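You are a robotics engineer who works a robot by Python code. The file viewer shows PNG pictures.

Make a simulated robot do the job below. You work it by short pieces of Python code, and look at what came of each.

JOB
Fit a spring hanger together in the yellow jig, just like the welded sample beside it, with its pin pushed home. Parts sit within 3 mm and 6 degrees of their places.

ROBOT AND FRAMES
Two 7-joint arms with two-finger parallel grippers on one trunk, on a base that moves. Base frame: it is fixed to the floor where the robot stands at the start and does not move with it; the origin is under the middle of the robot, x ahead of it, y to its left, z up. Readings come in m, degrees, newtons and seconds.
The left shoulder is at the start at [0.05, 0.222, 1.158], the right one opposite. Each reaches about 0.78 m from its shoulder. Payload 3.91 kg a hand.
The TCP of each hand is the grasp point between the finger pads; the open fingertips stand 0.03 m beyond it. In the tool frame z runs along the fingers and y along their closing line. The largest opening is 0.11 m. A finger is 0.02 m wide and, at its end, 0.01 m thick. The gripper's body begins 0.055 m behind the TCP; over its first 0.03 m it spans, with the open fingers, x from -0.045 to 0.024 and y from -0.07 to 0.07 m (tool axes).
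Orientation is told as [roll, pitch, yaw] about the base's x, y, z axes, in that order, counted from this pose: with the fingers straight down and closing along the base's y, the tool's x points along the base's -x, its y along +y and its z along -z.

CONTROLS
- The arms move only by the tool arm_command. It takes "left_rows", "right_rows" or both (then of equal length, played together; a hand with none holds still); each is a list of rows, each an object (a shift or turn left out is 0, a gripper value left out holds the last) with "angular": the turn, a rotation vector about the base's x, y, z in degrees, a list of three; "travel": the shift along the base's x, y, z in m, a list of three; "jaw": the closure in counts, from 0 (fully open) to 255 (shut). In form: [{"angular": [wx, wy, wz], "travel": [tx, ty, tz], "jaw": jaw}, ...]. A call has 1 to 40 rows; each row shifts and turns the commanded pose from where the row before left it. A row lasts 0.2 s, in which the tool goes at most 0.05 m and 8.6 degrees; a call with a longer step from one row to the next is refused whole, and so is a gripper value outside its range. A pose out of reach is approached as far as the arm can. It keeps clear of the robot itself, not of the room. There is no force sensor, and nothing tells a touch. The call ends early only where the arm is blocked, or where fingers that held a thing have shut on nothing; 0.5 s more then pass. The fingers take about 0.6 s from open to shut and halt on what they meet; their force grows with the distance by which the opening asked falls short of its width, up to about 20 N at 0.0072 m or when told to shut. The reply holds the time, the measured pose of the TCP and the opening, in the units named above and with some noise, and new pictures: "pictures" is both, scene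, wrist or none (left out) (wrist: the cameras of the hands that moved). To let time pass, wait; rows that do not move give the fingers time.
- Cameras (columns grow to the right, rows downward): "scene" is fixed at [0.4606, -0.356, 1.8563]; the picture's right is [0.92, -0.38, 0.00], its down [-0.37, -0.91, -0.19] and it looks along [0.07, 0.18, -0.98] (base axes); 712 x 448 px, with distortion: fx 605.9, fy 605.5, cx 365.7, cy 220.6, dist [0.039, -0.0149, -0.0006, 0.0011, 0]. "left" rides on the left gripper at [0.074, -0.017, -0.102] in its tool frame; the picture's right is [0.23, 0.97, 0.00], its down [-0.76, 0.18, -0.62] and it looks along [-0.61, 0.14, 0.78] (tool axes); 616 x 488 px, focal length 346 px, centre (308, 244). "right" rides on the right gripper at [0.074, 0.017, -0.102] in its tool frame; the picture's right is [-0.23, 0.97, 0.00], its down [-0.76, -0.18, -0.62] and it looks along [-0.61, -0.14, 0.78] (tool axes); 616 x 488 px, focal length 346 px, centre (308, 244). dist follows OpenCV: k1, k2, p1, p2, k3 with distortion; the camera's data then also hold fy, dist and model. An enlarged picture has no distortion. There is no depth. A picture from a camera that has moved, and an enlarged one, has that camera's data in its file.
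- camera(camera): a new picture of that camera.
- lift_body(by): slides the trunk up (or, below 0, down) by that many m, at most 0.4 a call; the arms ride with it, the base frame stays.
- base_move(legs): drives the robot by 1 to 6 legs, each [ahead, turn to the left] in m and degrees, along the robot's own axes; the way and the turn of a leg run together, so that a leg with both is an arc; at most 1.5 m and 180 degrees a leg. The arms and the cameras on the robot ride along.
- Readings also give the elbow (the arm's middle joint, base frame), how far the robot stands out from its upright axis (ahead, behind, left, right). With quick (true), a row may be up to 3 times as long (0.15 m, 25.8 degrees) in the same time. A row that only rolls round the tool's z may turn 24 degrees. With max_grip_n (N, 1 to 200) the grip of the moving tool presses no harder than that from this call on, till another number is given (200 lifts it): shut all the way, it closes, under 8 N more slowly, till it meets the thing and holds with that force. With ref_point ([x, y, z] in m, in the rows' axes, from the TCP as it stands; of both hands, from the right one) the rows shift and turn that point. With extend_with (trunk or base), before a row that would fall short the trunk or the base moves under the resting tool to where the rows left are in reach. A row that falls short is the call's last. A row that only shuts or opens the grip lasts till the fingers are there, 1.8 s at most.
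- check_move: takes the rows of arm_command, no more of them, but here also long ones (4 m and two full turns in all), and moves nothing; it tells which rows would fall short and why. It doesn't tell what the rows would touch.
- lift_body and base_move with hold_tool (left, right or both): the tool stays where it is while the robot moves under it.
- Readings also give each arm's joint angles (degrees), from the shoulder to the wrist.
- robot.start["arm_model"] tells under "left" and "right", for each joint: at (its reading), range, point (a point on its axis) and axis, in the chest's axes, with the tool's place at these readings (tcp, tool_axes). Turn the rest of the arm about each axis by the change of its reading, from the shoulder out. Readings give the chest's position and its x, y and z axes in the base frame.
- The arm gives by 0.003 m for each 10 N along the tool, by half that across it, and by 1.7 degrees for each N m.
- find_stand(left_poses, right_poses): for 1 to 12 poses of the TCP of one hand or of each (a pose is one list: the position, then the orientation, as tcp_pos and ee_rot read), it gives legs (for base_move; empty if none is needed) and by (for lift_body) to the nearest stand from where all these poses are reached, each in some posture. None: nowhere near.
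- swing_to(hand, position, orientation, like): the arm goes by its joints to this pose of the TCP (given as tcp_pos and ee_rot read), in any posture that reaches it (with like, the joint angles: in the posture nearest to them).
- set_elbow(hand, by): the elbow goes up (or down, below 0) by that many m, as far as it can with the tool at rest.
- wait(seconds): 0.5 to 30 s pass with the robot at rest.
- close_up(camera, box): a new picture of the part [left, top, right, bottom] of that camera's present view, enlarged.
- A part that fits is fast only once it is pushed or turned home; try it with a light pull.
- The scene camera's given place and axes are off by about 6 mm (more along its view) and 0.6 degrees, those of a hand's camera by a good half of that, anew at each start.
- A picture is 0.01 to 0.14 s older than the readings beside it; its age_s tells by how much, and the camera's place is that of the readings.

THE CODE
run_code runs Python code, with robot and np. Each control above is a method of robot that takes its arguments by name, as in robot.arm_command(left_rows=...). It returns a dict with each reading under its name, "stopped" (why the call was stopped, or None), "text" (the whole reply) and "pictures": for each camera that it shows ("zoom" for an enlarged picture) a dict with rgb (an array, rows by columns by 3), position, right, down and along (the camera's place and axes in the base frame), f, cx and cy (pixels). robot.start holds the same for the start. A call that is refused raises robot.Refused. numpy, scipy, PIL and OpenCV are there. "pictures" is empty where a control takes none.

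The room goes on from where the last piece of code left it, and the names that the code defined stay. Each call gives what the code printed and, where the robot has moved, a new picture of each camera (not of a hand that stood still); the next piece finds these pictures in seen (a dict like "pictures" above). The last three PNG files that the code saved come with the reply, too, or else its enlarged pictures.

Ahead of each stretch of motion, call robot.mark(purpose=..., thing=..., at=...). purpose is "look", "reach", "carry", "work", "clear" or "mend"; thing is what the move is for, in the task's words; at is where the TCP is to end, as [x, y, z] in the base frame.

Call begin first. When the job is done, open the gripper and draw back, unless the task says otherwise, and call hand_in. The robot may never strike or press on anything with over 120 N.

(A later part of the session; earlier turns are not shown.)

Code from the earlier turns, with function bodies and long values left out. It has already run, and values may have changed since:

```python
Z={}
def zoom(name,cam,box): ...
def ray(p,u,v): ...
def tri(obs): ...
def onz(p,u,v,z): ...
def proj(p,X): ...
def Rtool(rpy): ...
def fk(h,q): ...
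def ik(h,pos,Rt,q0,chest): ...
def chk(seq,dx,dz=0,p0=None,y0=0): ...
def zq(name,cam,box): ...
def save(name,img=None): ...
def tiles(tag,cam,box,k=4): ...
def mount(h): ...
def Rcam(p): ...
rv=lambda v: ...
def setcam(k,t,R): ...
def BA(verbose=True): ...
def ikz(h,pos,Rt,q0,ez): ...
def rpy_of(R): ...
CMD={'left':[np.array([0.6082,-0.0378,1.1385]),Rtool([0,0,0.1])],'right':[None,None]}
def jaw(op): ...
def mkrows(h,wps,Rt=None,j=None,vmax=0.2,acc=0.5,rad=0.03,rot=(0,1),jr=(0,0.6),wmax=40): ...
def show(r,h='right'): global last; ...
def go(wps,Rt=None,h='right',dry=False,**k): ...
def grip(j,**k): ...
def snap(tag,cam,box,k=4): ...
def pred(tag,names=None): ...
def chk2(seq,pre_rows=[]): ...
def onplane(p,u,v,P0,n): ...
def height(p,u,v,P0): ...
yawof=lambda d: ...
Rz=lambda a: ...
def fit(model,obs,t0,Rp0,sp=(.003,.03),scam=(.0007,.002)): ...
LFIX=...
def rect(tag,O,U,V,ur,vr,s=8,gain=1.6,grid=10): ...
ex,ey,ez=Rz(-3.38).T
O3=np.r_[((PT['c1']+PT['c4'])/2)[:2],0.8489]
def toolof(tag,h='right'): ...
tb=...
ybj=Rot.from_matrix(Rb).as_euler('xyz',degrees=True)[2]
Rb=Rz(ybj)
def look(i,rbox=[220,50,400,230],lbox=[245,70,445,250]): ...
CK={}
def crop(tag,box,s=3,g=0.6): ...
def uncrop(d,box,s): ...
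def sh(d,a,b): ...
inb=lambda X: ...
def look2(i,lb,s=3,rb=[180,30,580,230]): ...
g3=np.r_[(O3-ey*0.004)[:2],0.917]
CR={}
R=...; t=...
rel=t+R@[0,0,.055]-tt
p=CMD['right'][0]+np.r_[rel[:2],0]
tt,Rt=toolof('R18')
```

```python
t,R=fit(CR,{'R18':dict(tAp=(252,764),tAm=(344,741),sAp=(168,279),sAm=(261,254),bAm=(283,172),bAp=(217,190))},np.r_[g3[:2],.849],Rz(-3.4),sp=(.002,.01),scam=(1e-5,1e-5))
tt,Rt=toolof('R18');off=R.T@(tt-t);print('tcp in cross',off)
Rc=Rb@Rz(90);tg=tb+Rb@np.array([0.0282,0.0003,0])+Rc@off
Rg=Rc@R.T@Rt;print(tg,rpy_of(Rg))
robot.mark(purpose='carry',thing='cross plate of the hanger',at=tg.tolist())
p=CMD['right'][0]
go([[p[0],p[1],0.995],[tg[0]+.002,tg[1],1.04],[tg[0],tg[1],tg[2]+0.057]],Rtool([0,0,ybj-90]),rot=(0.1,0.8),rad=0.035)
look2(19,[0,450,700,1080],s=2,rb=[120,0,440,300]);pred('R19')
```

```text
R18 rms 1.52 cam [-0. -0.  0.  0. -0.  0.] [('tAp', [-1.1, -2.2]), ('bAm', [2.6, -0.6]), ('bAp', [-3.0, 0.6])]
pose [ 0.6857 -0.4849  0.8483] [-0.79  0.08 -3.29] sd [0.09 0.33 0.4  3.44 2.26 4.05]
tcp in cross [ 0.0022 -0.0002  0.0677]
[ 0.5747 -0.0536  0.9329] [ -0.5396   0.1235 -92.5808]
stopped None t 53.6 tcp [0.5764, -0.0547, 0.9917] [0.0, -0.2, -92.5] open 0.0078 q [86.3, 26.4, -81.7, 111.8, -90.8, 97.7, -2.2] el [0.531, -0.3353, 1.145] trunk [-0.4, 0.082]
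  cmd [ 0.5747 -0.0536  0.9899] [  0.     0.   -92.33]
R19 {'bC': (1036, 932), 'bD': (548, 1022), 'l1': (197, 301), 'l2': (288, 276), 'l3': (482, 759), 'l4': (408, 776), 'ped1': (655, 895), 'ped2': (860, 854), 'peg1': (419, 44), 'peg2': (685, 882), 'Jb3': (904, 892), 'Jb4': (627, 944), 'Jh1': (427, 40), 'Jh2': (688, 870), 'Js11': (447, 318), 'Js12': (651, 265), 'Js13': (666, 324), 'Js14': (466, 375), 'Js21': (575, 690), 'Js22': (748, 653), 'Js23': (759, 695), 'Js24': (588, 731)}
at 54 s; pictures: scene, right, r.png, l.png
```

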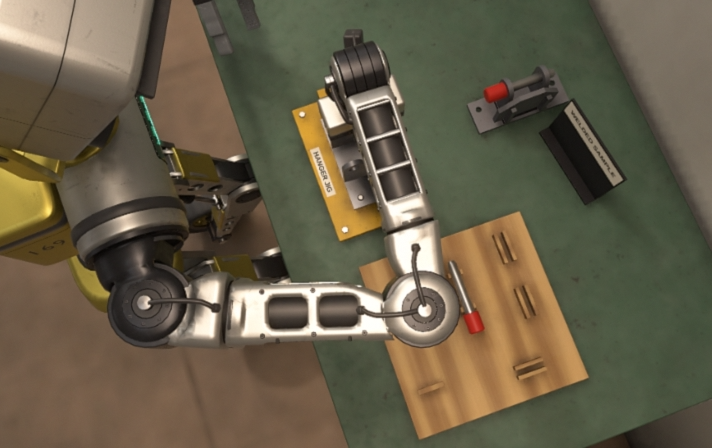

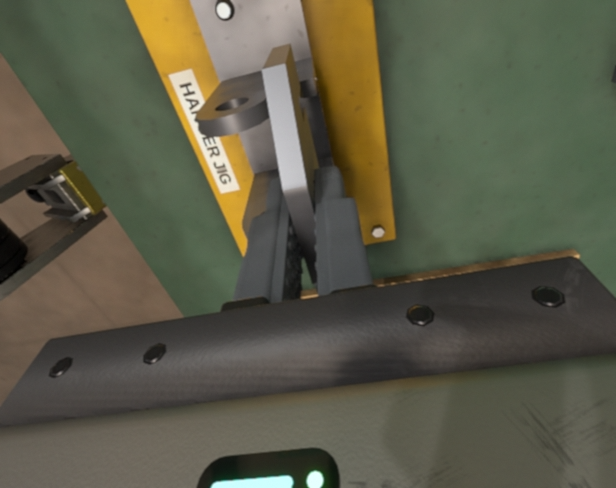

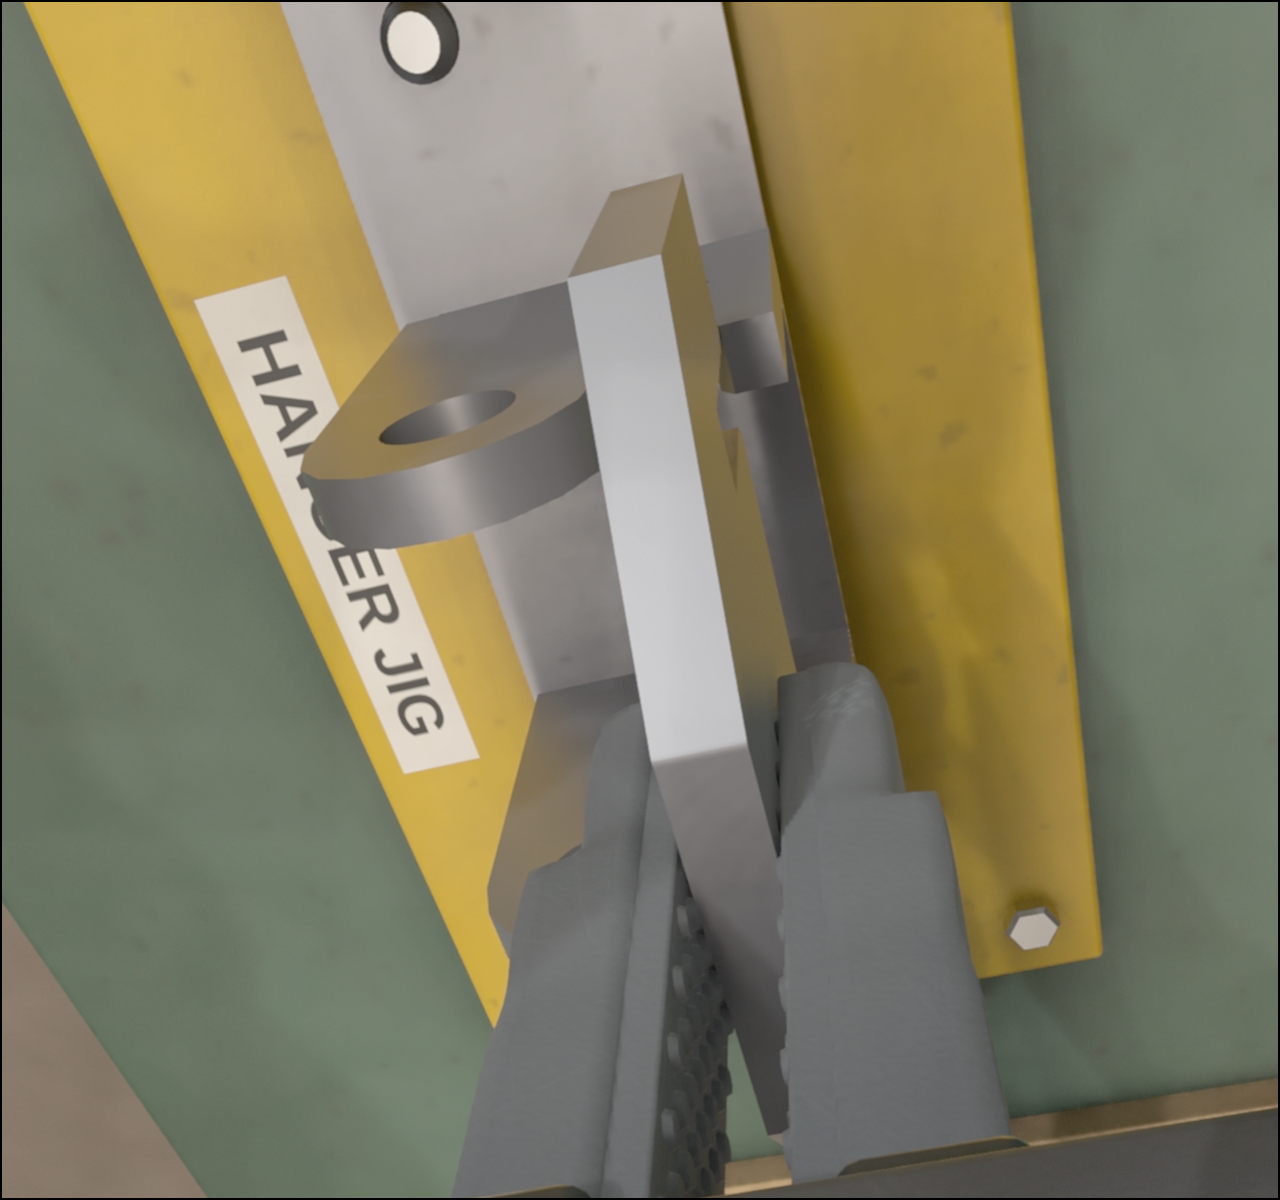

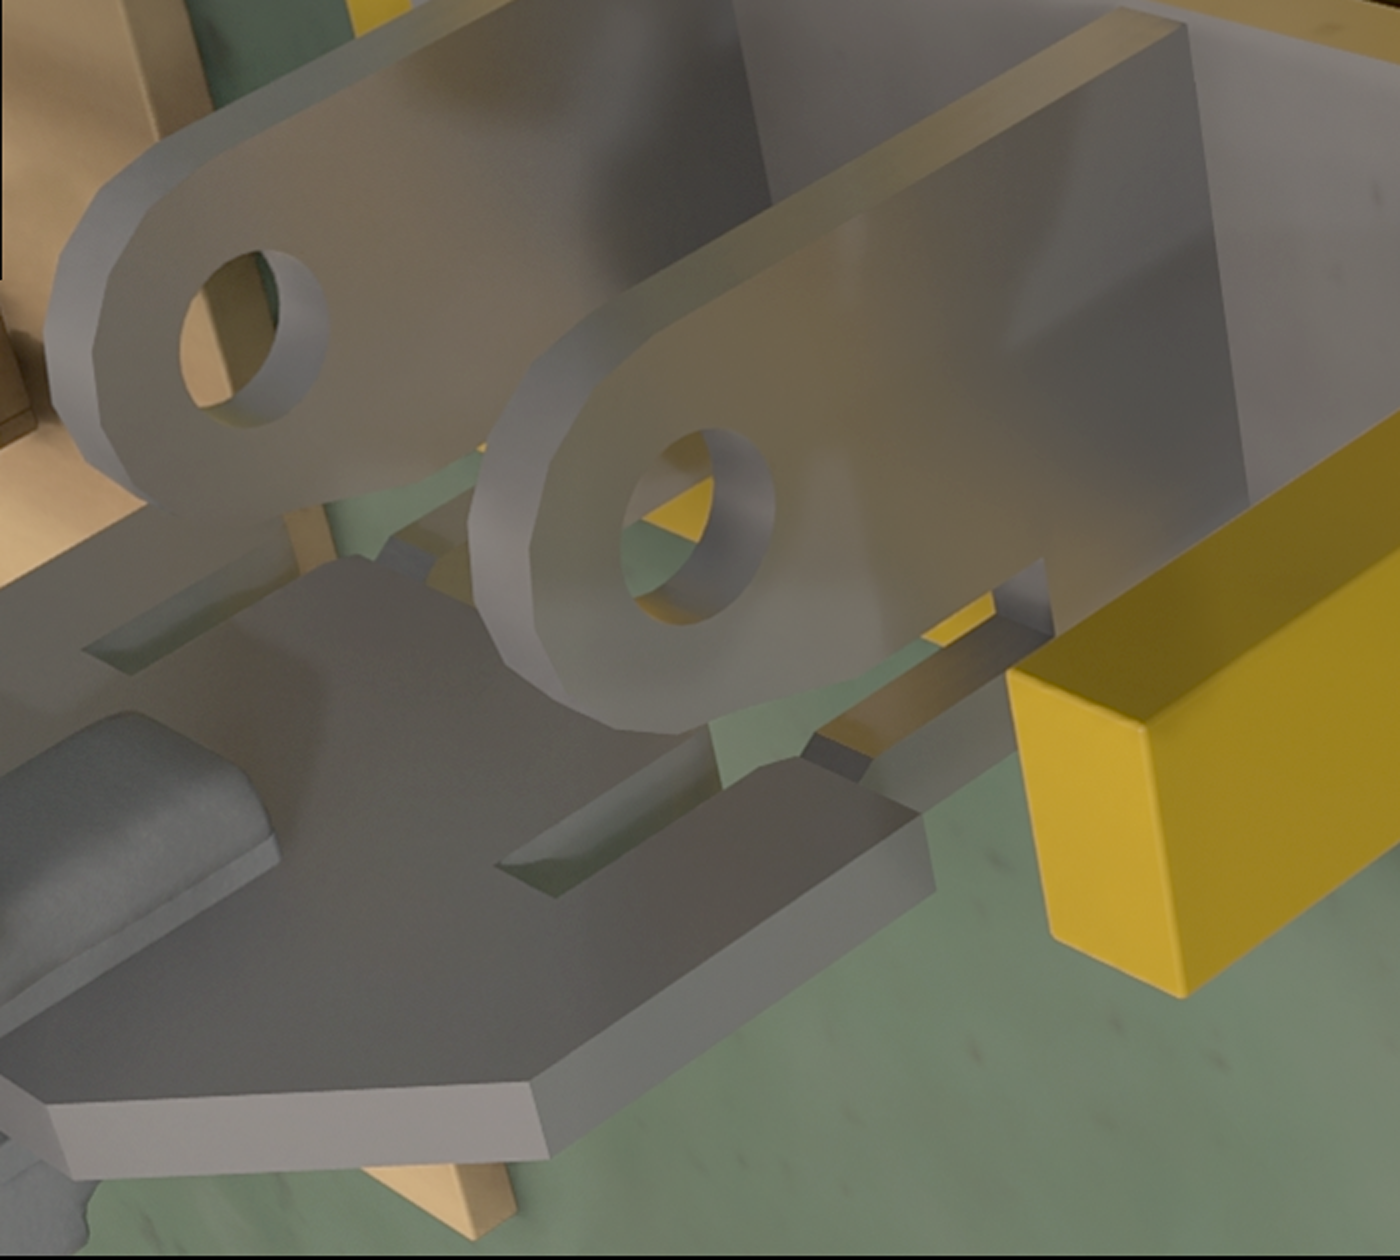

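```python
SF=dict(bA=(73,175),bB=(426,52),bC=(694,734),bD=(329,867),peg1=(254,230),peg2=(423,673),Jb1=(183,207),Jb2=(372,141),Jb3=(578,676),Jb4=(386,745))
L17F=dict(sh(LFIX,.9,-.7),Jb1=(817,513),Jb4=(181.5,348))
tN,RN=fit(CK,{'L17':dict(L17F,bbp=(594,463),bbm=(561,454),n2p=(527,768),n1p=(522,729),n2m=(498,757),htp=(433,876),hip=(428,846),him=(398,833),htm=(404,863)),
'S17':dict(SF,htp=(428,226),htm=(438,253),hip=(407,234),him=(417,261),bbm=(254,381),fbm=(440,316),n1m=(383,304),n2m=(411,294))},tb+Rb@[0,.0318,0],Rb);print(inb(tN))
tF,RF=fit(CK,{'L17':dict(L17F,bbp=(356,399),bbm=(330,392),htp=(217,771),hip=(210,743),him=(186,732),htm=(193,760)),
'S17':dict(SF,htp=(510,437),htm=(520,464),hip=(488,445),him=(499,471),bbm=(329,583),fbm=(517,518),n1m=(461,511),n2m=(489,501))},tb+Rb@[0,-.0318,0],Rb);print(inb(tF))
for tt_,RR in((tN,RN),(tF,RF)): print('notch',inb(tt_+RR@[.0279,0,.0262]),inb(tt_+RR@[.0279,0,.05]))
oL=uncrop(dict(bAp=(921,813),bAm=(937,889),sAp=(529,1081),sAm=(550,1158),tAp=(48,1105),tAm=(74,1181),iAp=(494,866),oAp=(555,897),oBp=(82,650),iBp=(131,675)),[0,450],2);oL.update(sh(LFIX,.5,-.7))
R19H=dict(tAp=(652,764),tAm=(746,743),sAp=(568,279),sAm=(661,254),bAm=(682,174),bAp=(611,192))
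oR=dict(R19H,l1=(194,300),l2=(286,276),l3=(480,757),l4=(405,774),bC=(1034,931),peg1=(414,43))
t,R=fit(CR,{'L19':oL,'R19':oR},tb+Rb@[.028,0,.058],Rc)
print(inb(t),inb(t+R@[.0319,0,.026]),inb(t+R@[-.0319,0,.026]))
tt,Rt=toolof('R19');print(tt,rpy_of(Rt))
```

```text
L17 rms 0.69 cam [-0.1  0.2 -0.1  1.7 -0.1  0.7] []
S17 rms 0.78 cam [ 0.3  0.3  0.1 -0.4  0.7 -1.3] []
pose [ 0.5484 -0.0228  0.8651] [ 0.02  0.07 -2.32] sd [0.14 0.18 0.15 5.4  3.35 5.38]
[ 0.85 32.14 -0.1 ]
L17 rms 0.69 cam [-0.1  0.   0.1  0.1  0.1  0.2] [('bbm', [0.3, -2.1])]
S17 rms 0.65 cam [ 0.1  0.2 -0.1 -0.2  0.1  0.3] []
pose [ 0.5454 -0.0863  0.8653] [ 0.09  0.01 -2.87] sd [0.16 0.2  0.17 5.8  3.37 6.13]
[  0.44 -31.46   0.1 ]
notch [28.79 32.14 26.06] [28.82 32.13 49.86]
notch [ 28.35 -31.76  26.29] [ 28.35 -31.8   50.09]
L19 rms 0.48 cam [-0.1  0.1 -0.2  1.7  0.1  1.1] []
R19 rms 0.62 cam [ 0.8 -0.5  0.7  1.2  0.7 -0.9] []
pose [ 0.5766 -0.0562  0.924 ] [-0.1   0.53 87.46] sd [0.15 0.13 0.15 1.58 1.83 1.94]
[30.44 -0.05 58.8 ] [30.51 32.09 84.51] [ 30.28 -31.71  85.09]
[ 0.5768 -0.0535  0.9911] [  0.0502  -0.2721 -92.5697]
at 54 s; pictures: none, as the robot has not moved
```

```python
p=CMD['right'][0]
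go([p+Rb@[-.0018,-.0002,-.005],p+Rb@[-.0018,-.0002,-.029]],Rtool([0.1,0.4,-92.3]),vmax=0.03,rad=0.002)
look2(20,[0,450,700,1080],s=2,rb=[120,0,440,300])
```

```text
stopped None t 55.4 tcp [0.573, -0.0547, 0.9619] [-0.2, 0.3, -92.6] open 0.0078 q [83.2, 26.9, -83.9, 112.5, -94.3, 94.8, -2.3] el [0.5296, -0.336, 1.1283] trunk [-0.4, 0.082]
  cmd [ 0.5729 -0.0537  0.9609] [  0.1   0.4 -92.3]
at 55 s; pictures: scene, right, r.png, l.png
```

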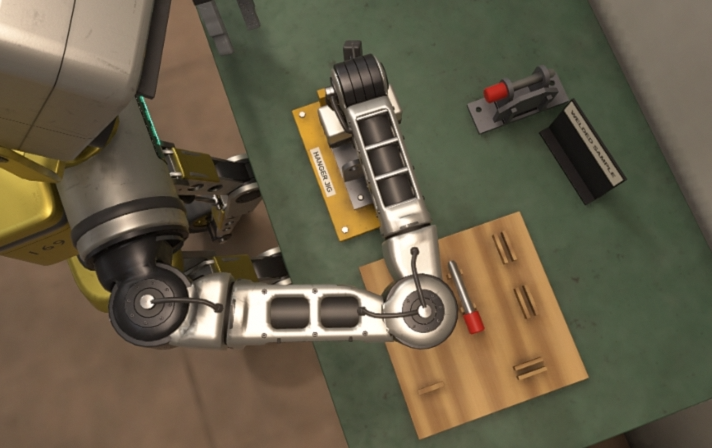

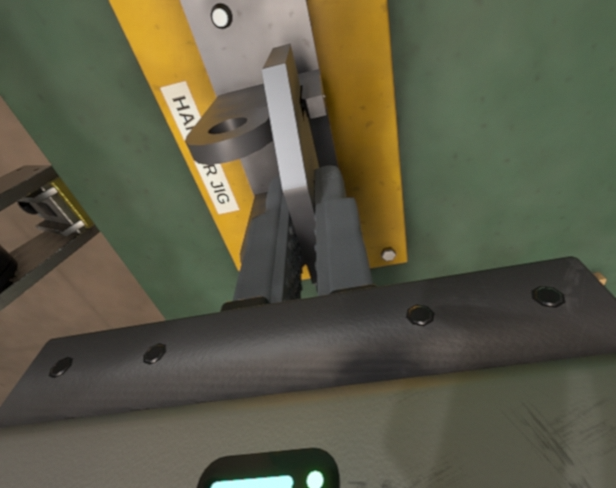

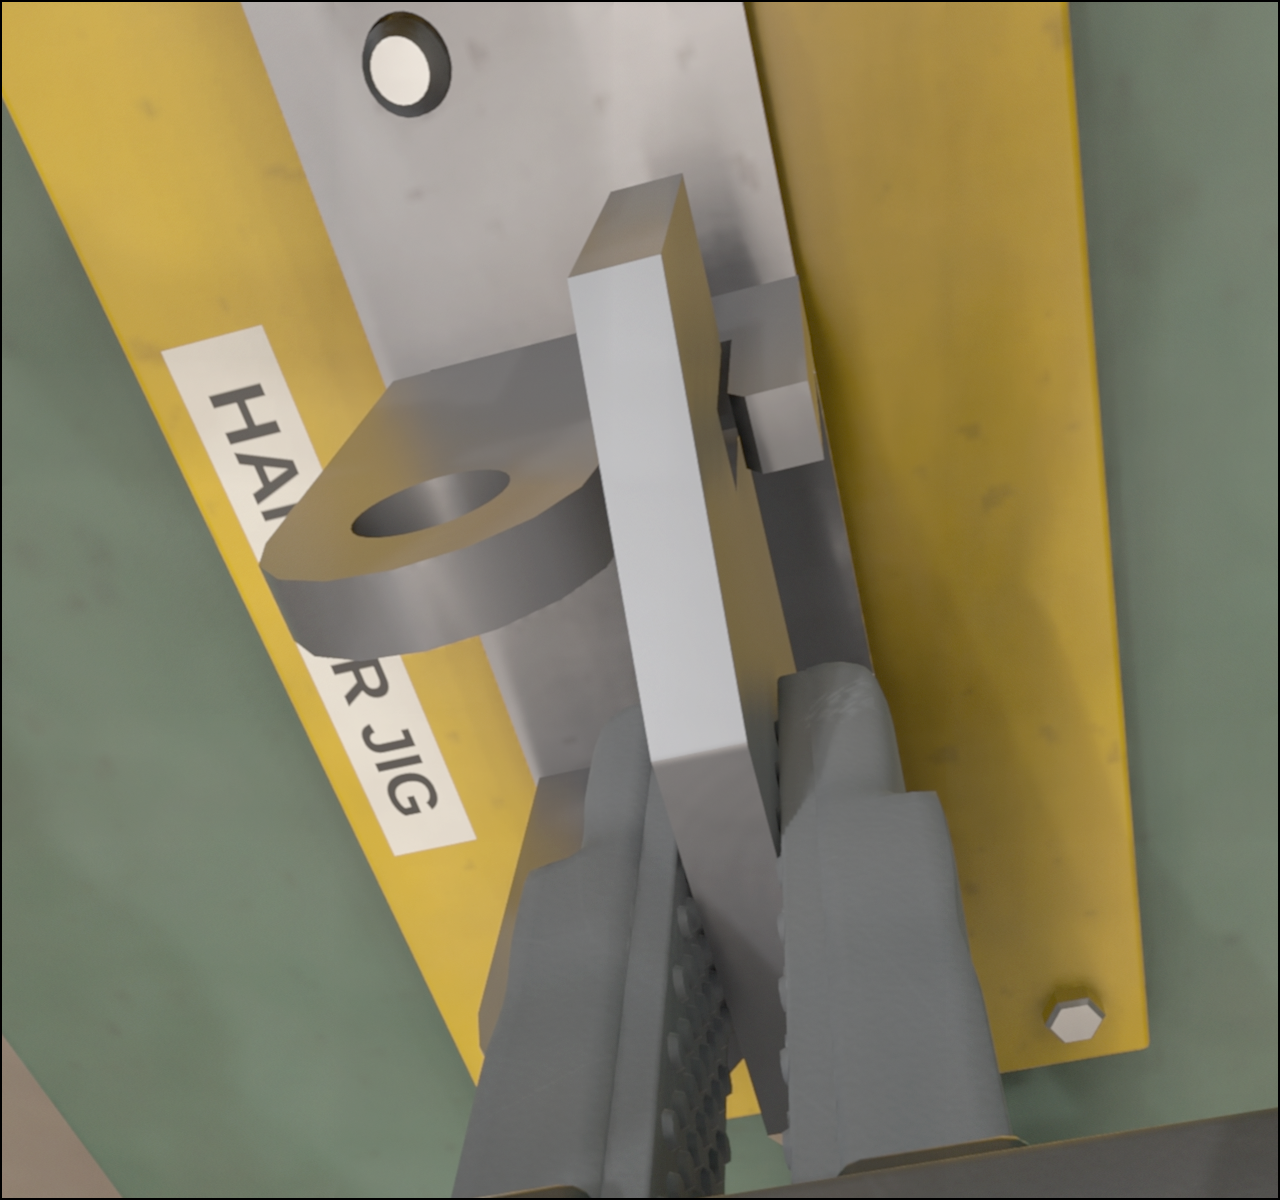

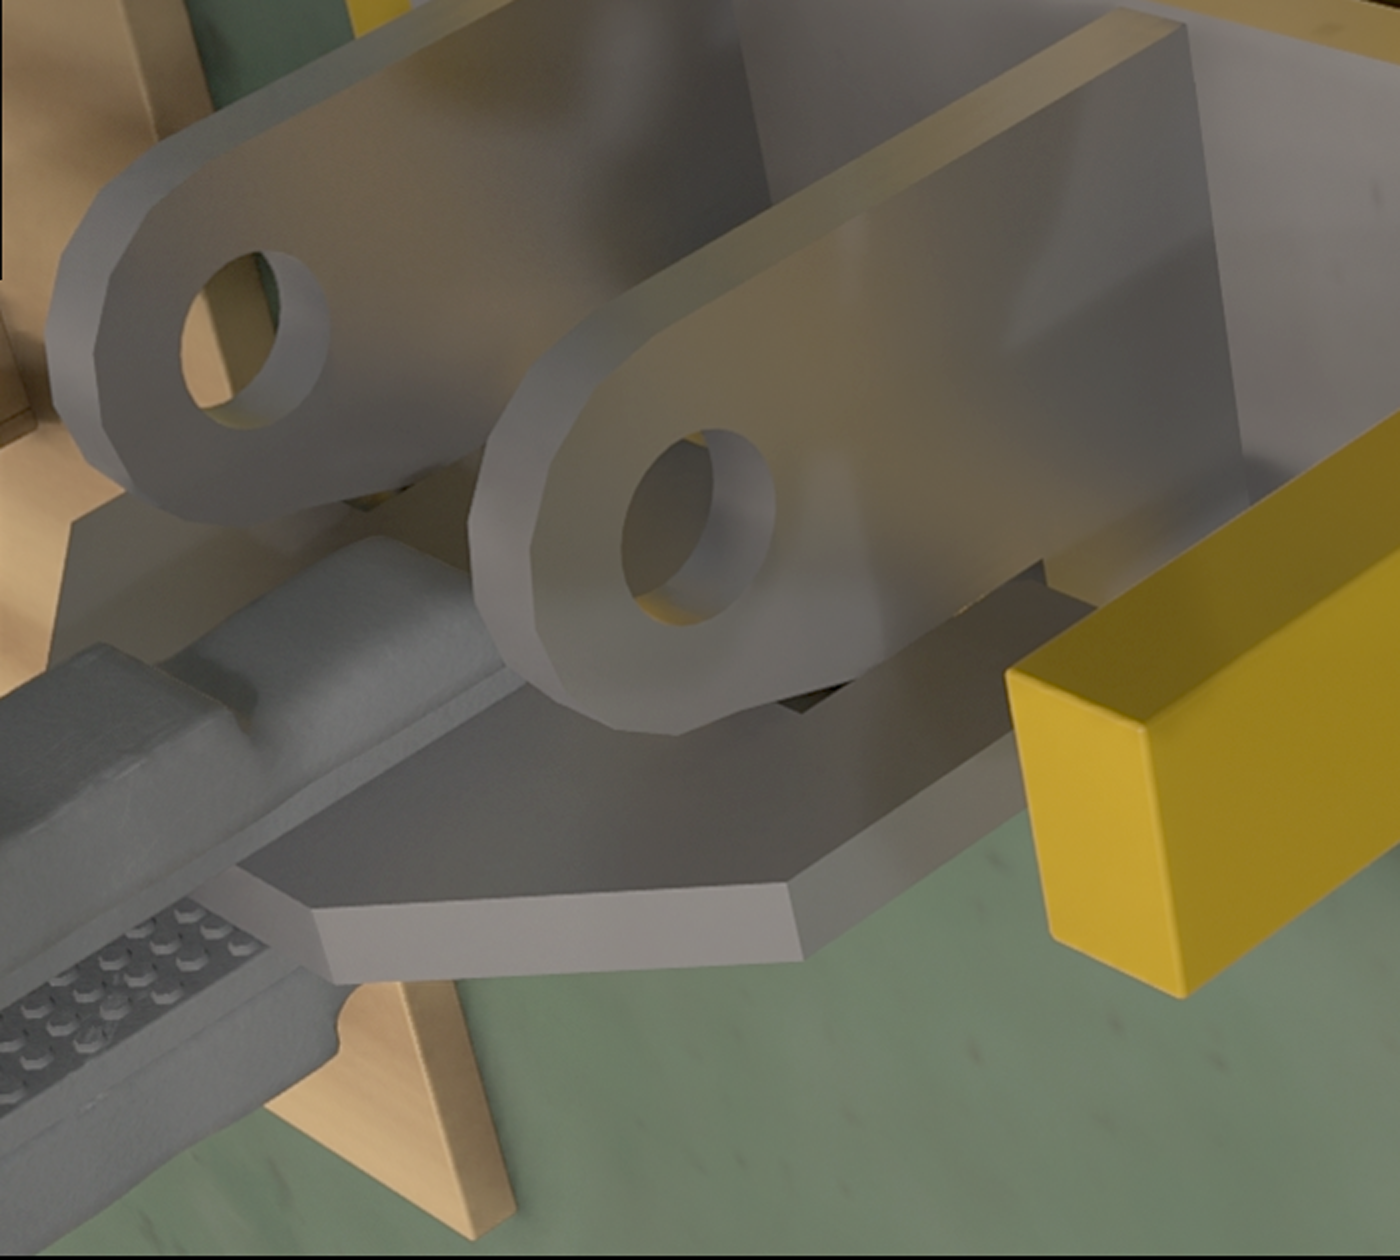

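```python
oL=uncrop(dict(sAp=(786,882),sAm=(804,961),tAp=(312,908),tAm=(333,985),oAp=(802,713),sBp=(72,521),iBp=(367,512)),[0,450],2);oL.update(sh(LFIX,.5,-.7))
oR=dict(R19H,l1=(161,351),l2=(262,325),l3=(476,839),l4=(395,857),bC=(1074,1023),peg1=(399,71))
t,R=fit(CR,{'L20':oL,'R20':oR},tb+Rb@[.028,0,.03],Rc)
print(inb(t),inb(t+R@[.0319,0,.026]),inb(t+R@[-.0319,0,.026]))
tt,Rt=toolof('R20');print(tt,rpy_of(Rt))
```

```text
L20 rms 0.48 cam [-0.2  0.2 -0.1  1.7  0.1  1.1] []
R20 rms 0.64 cam [-0.2  0.3  0.2  1.8  1.7 -0.6] []
pose [ 0.5737 -0.0549  0.8954] [ 0.18 -0.17 87.39] sd [0.14 0.12 0.15 1.6  1.94 1.86]
[27.42  1.12 30.19] [27.66 32.94 56.28] [ 27.35 -30.86  56.1 ]
[ 0.5742 -0.053   0.9627] [ -0.2326   0.3695 -92.5834]
at 55 s; pictures: none, as the robot has not moved
```

```python
robot.mark(purpose='work',thing='cross plate of the hanger',at=tg.tolist())
p=CMD['right'][0]
r=go([p+Rb@[.001,-.0009,-.003],p+Rb@[.001,-.0009,-.012]],vmax=0.015,rad=0.002)
if r['right_tcp_pos'][2]<CMD['right'][0][2]+0.0035:
    go([CMD['right'][0]+[0,0,-0.020]],vmax=0.025)
look2(21,[0,450,700,1080],s=2,rb=[120,0,440,300])
```

```text
stopped None t 56.9 tcp [0.5741, -0.0534, 0.9503] [-0.1, 0.4, -92.6] open 0.0078 q [81.9, 27.1, -84.9, 112.3, -96.0, 93.6, -2.6] el [0.5292, -0.3406, 1.1211] trunk [-0.4, 0.082]
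  cmd [ 0.5739 -0.0546  0.9489] [  0.1   0.4 -92.3]
stopped None t 58.4 tcp [0.5735, -0.0538, 0.9321] [0.0, 0.0, -92.6] open 0.0078 q [80.2, 27.0, -86.4, 111.9, -98.3, 92.3, -2.9] el [0.5256, -0.3396, 1.1136] trunk [-0.4, 0.082]
  cmd [ 0.5739 -0.0546  0.9289] [  0.1   0.4 -92.3]
at 58 s; pictures: scene, right, r.png, l.png
```

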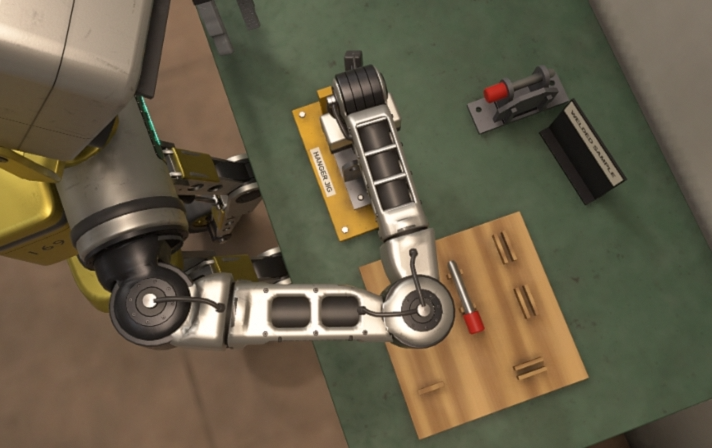

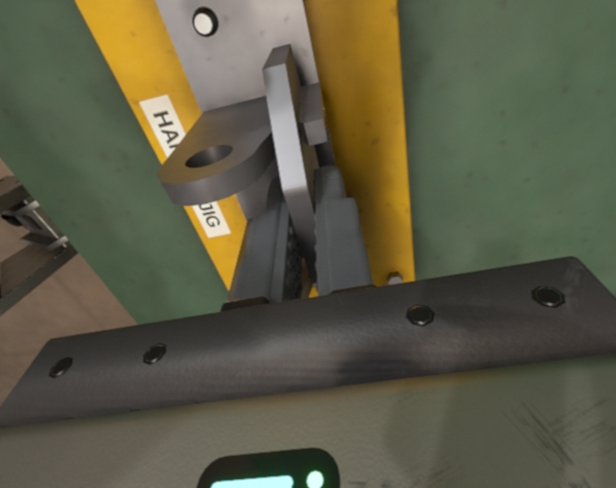

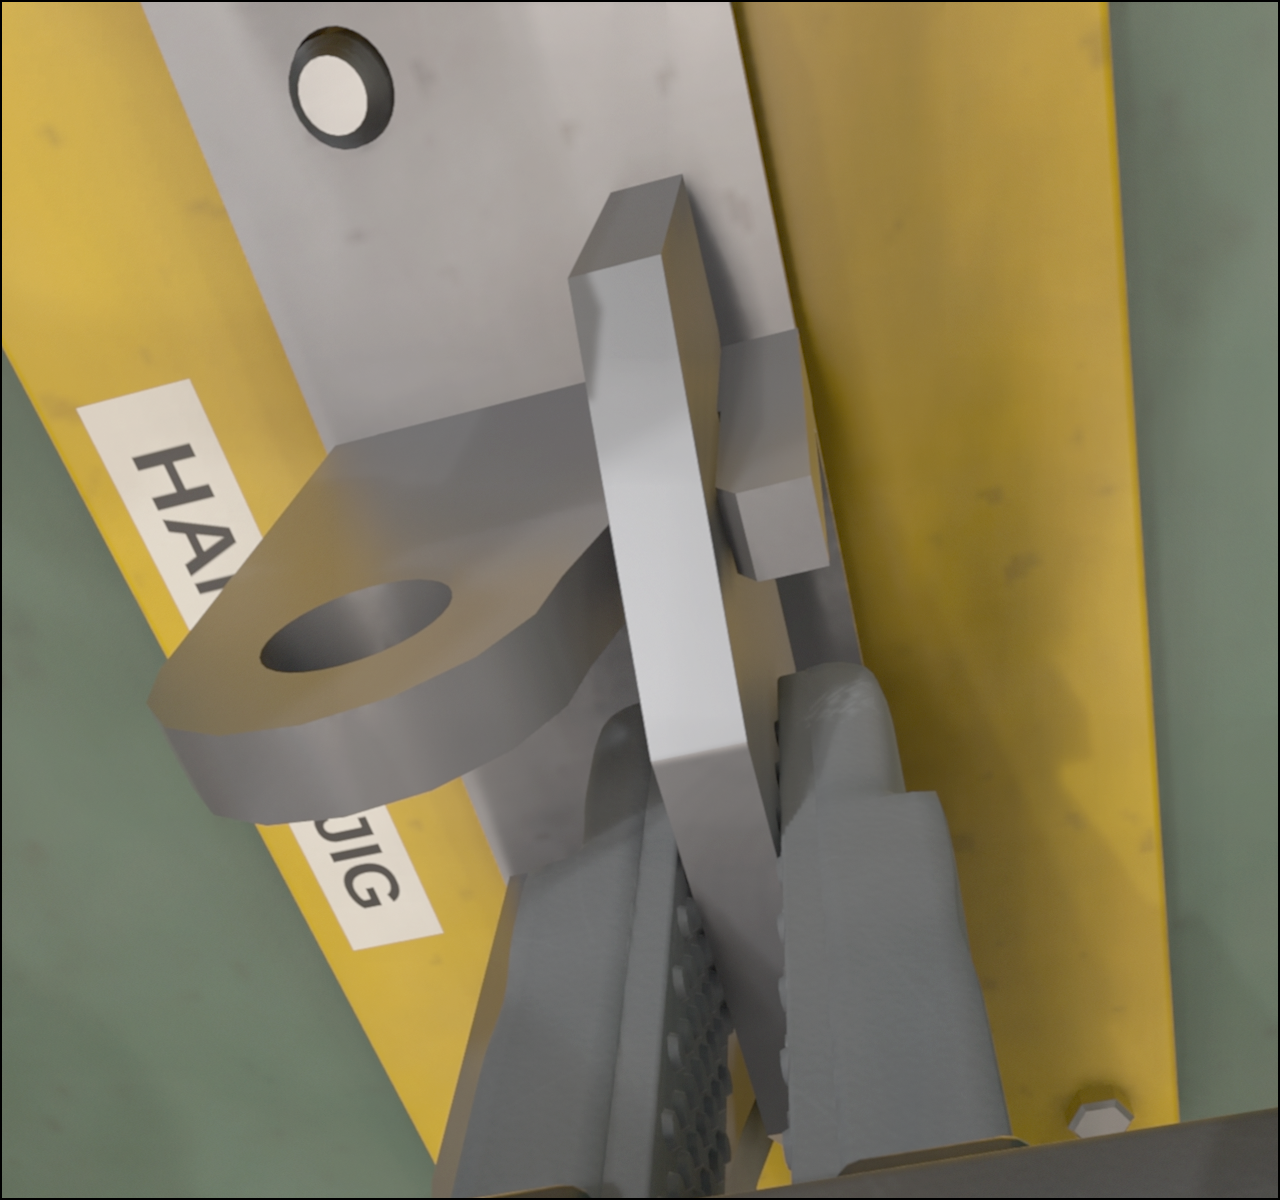

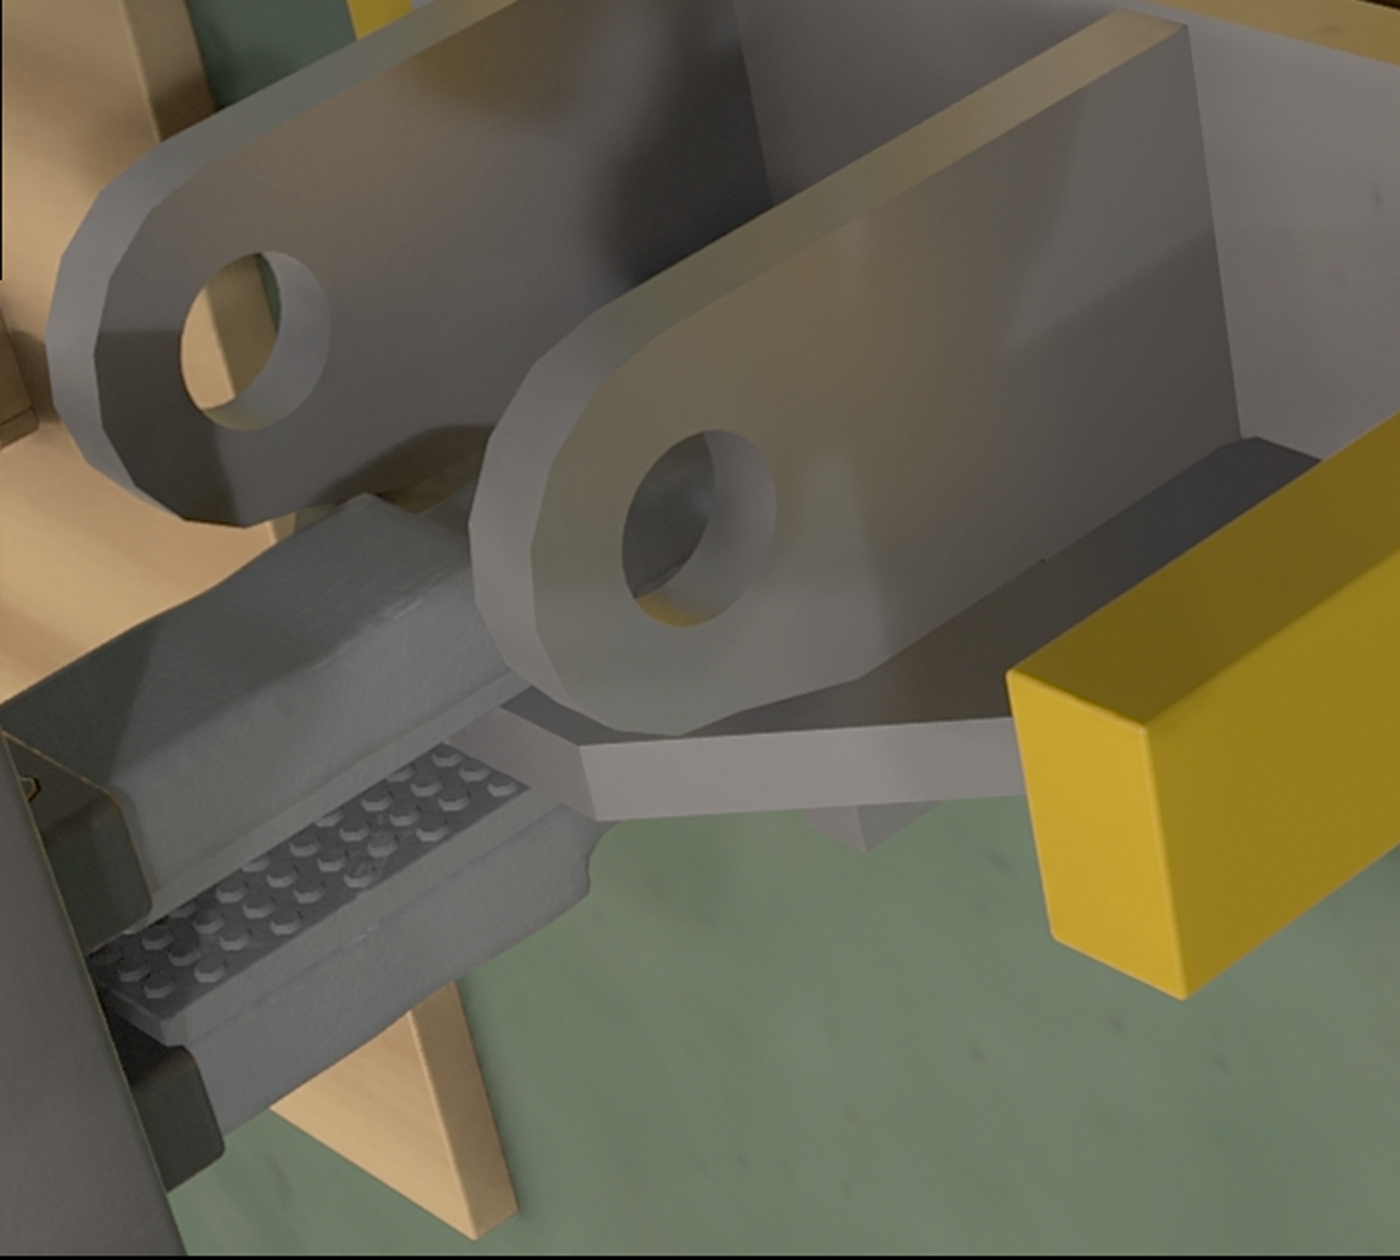

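```python
x,e=tri([('L2',553,709),('L1',152,143),('R12',126,431)]);print(x,e)
def side(tag,O,ax,ur=(-135,10),vr=(-20,20),s=8):
    w=Z[tag]['position']-O;V=np.cross(ax,w);V/=np.linalg.norm(V);return rect(tag,O,ax,V,ur,vr,s,1.3),V
ims=[]
for k in('S0','L2','R1','R0','R6'):
    im,V=side(k,x,ey);ims.append(im);print(k,V)
save('a',np.vstack(ims));TIP=x
```

```text
[ 0.6386 -0.2828  0.8695] [0.7, 1.2, 0.8]
S0 [ 0.9836 -0.0581  0.1708]
L2 [ 0.6376 -0.0377  0.7695]
R1 [ 0.9141 -0.054   0.402 ]
R0 [ 0.7386 -0.0436  0.6727]
R6 [ 0.8917 -0.0527 -0.4496]
at 58 s; pictures: a.png
```

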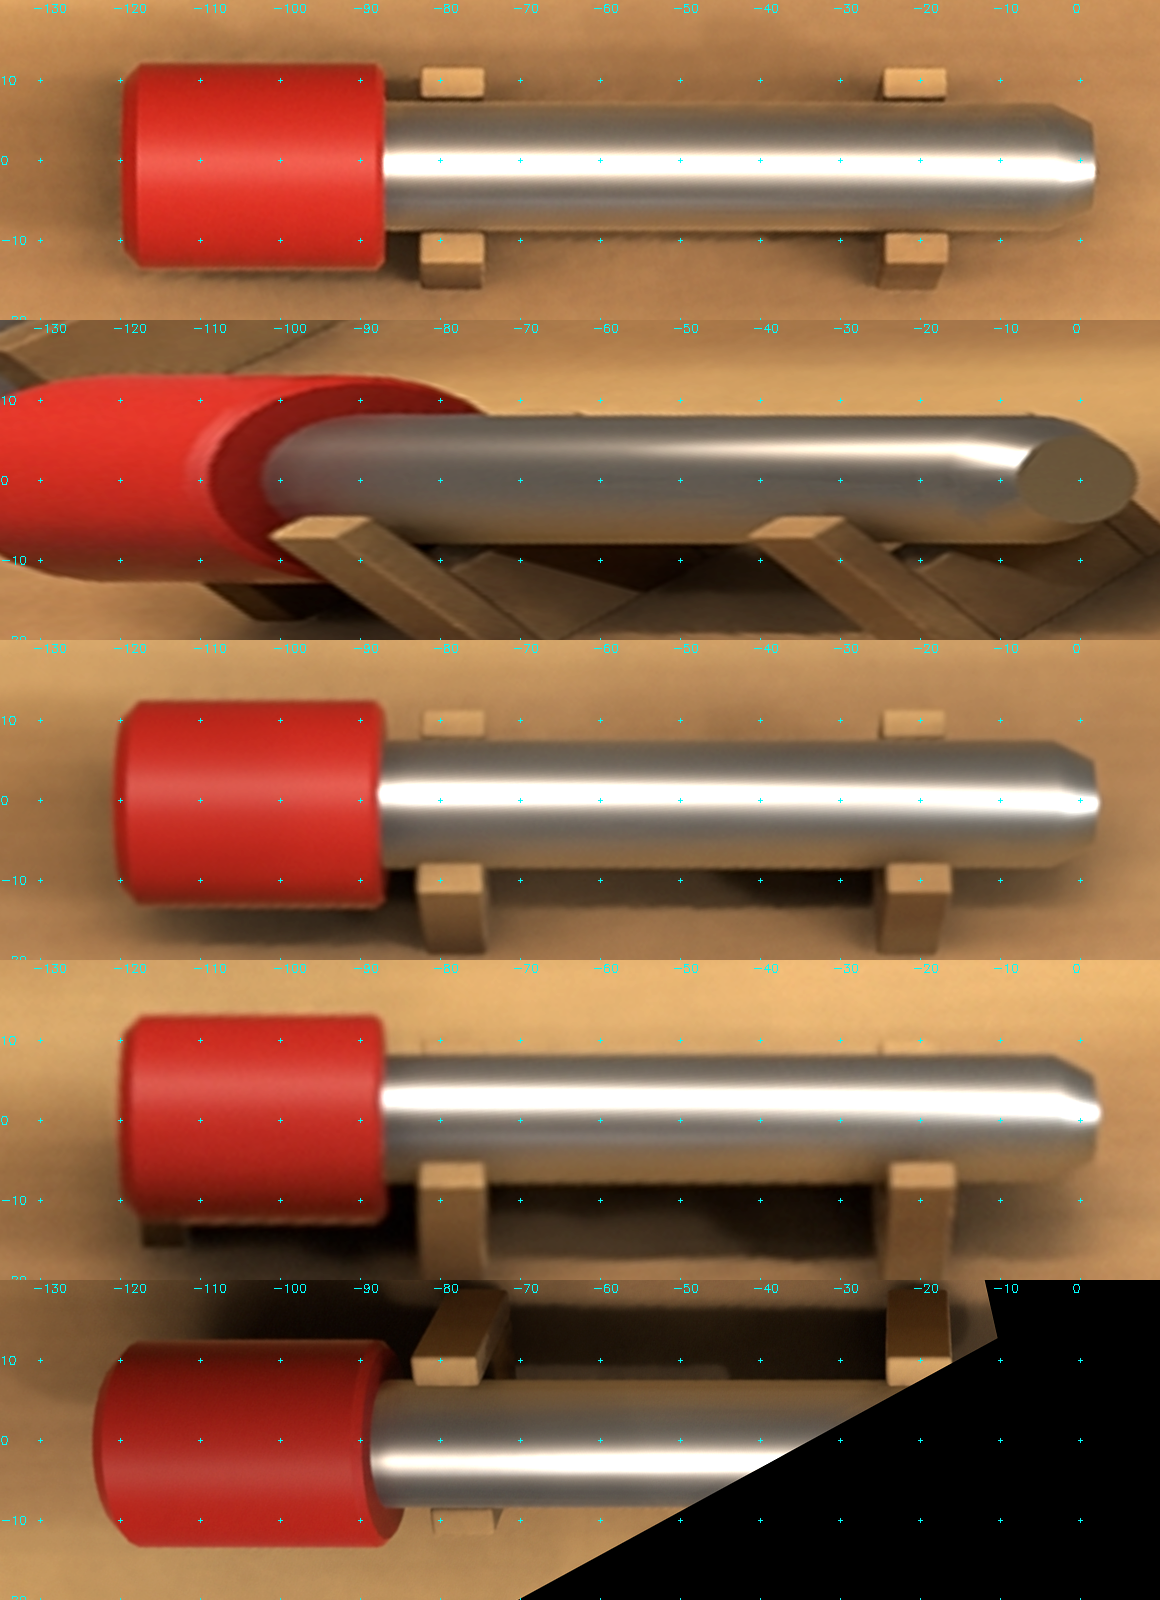

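```python
p=CMD['right'][0]
robot.mark(purpose='clear',thing='cross plate of the hanger',at=[p[0],p[1],0.99])
grip(jaw(0.044))
TIP=TIP+ex*-0.001+ez*0.0011+ey*0.0015
g4=TIP-ey*(0.0883+0.0195)+ez*0.0235
robot.mark(purpose='reach',thing='pin',at=g4.tolist())
go([[p[0],p[1],1.014],[g4[0],g4[1]+.005,0.975],[g4[0],g4[1],0.925]],Rtool([0,0,-93.4]),rot=(0.19,0.9),rad=0.032)
snap('R22','right',[160,0,460,310],4);save('R22');snap('L22','left',[205,70,445,250],6);save('l',crop('L22',[0,0,1500,1080],1));snap('S22','scene',[290,85,420,240],6);save('S22');print(g4)
```

```text
stopped None t 59.0 tcp [0.5739, -0.0537, 0.9303] [0.1, 0.5, -92.6] open 0.0439 q [79.9, 27.3, -86.5, 112.2, -98.8, 91.7, -2.9] el [0.527, -0.3405, 1.1117] trunk [-0.4, 0.082]
  cmd [ 0.5739 -0.0546  0.9289] [  0.1   0.4 -92.3]
stopped None t 62.2 tcp [0.6305, -0.3881, 0.9264] [-0.2, 0.2, -93.4] open 0.0439 q [76.1, 72.1, -80.9, 98.5, -94.6, 86.6, -60.3] el [0.3651, -0.4995, 1.1347] trunk [-0.4, 0.082]
  cmd [ 0.6313 -0.3888  0.925 ] [  0.    0.  -93.4]
[ 0.6313 -0.3888  0.8941]
at 62 s; pictures: scene, right, R22.png, l.png, S22.png
```

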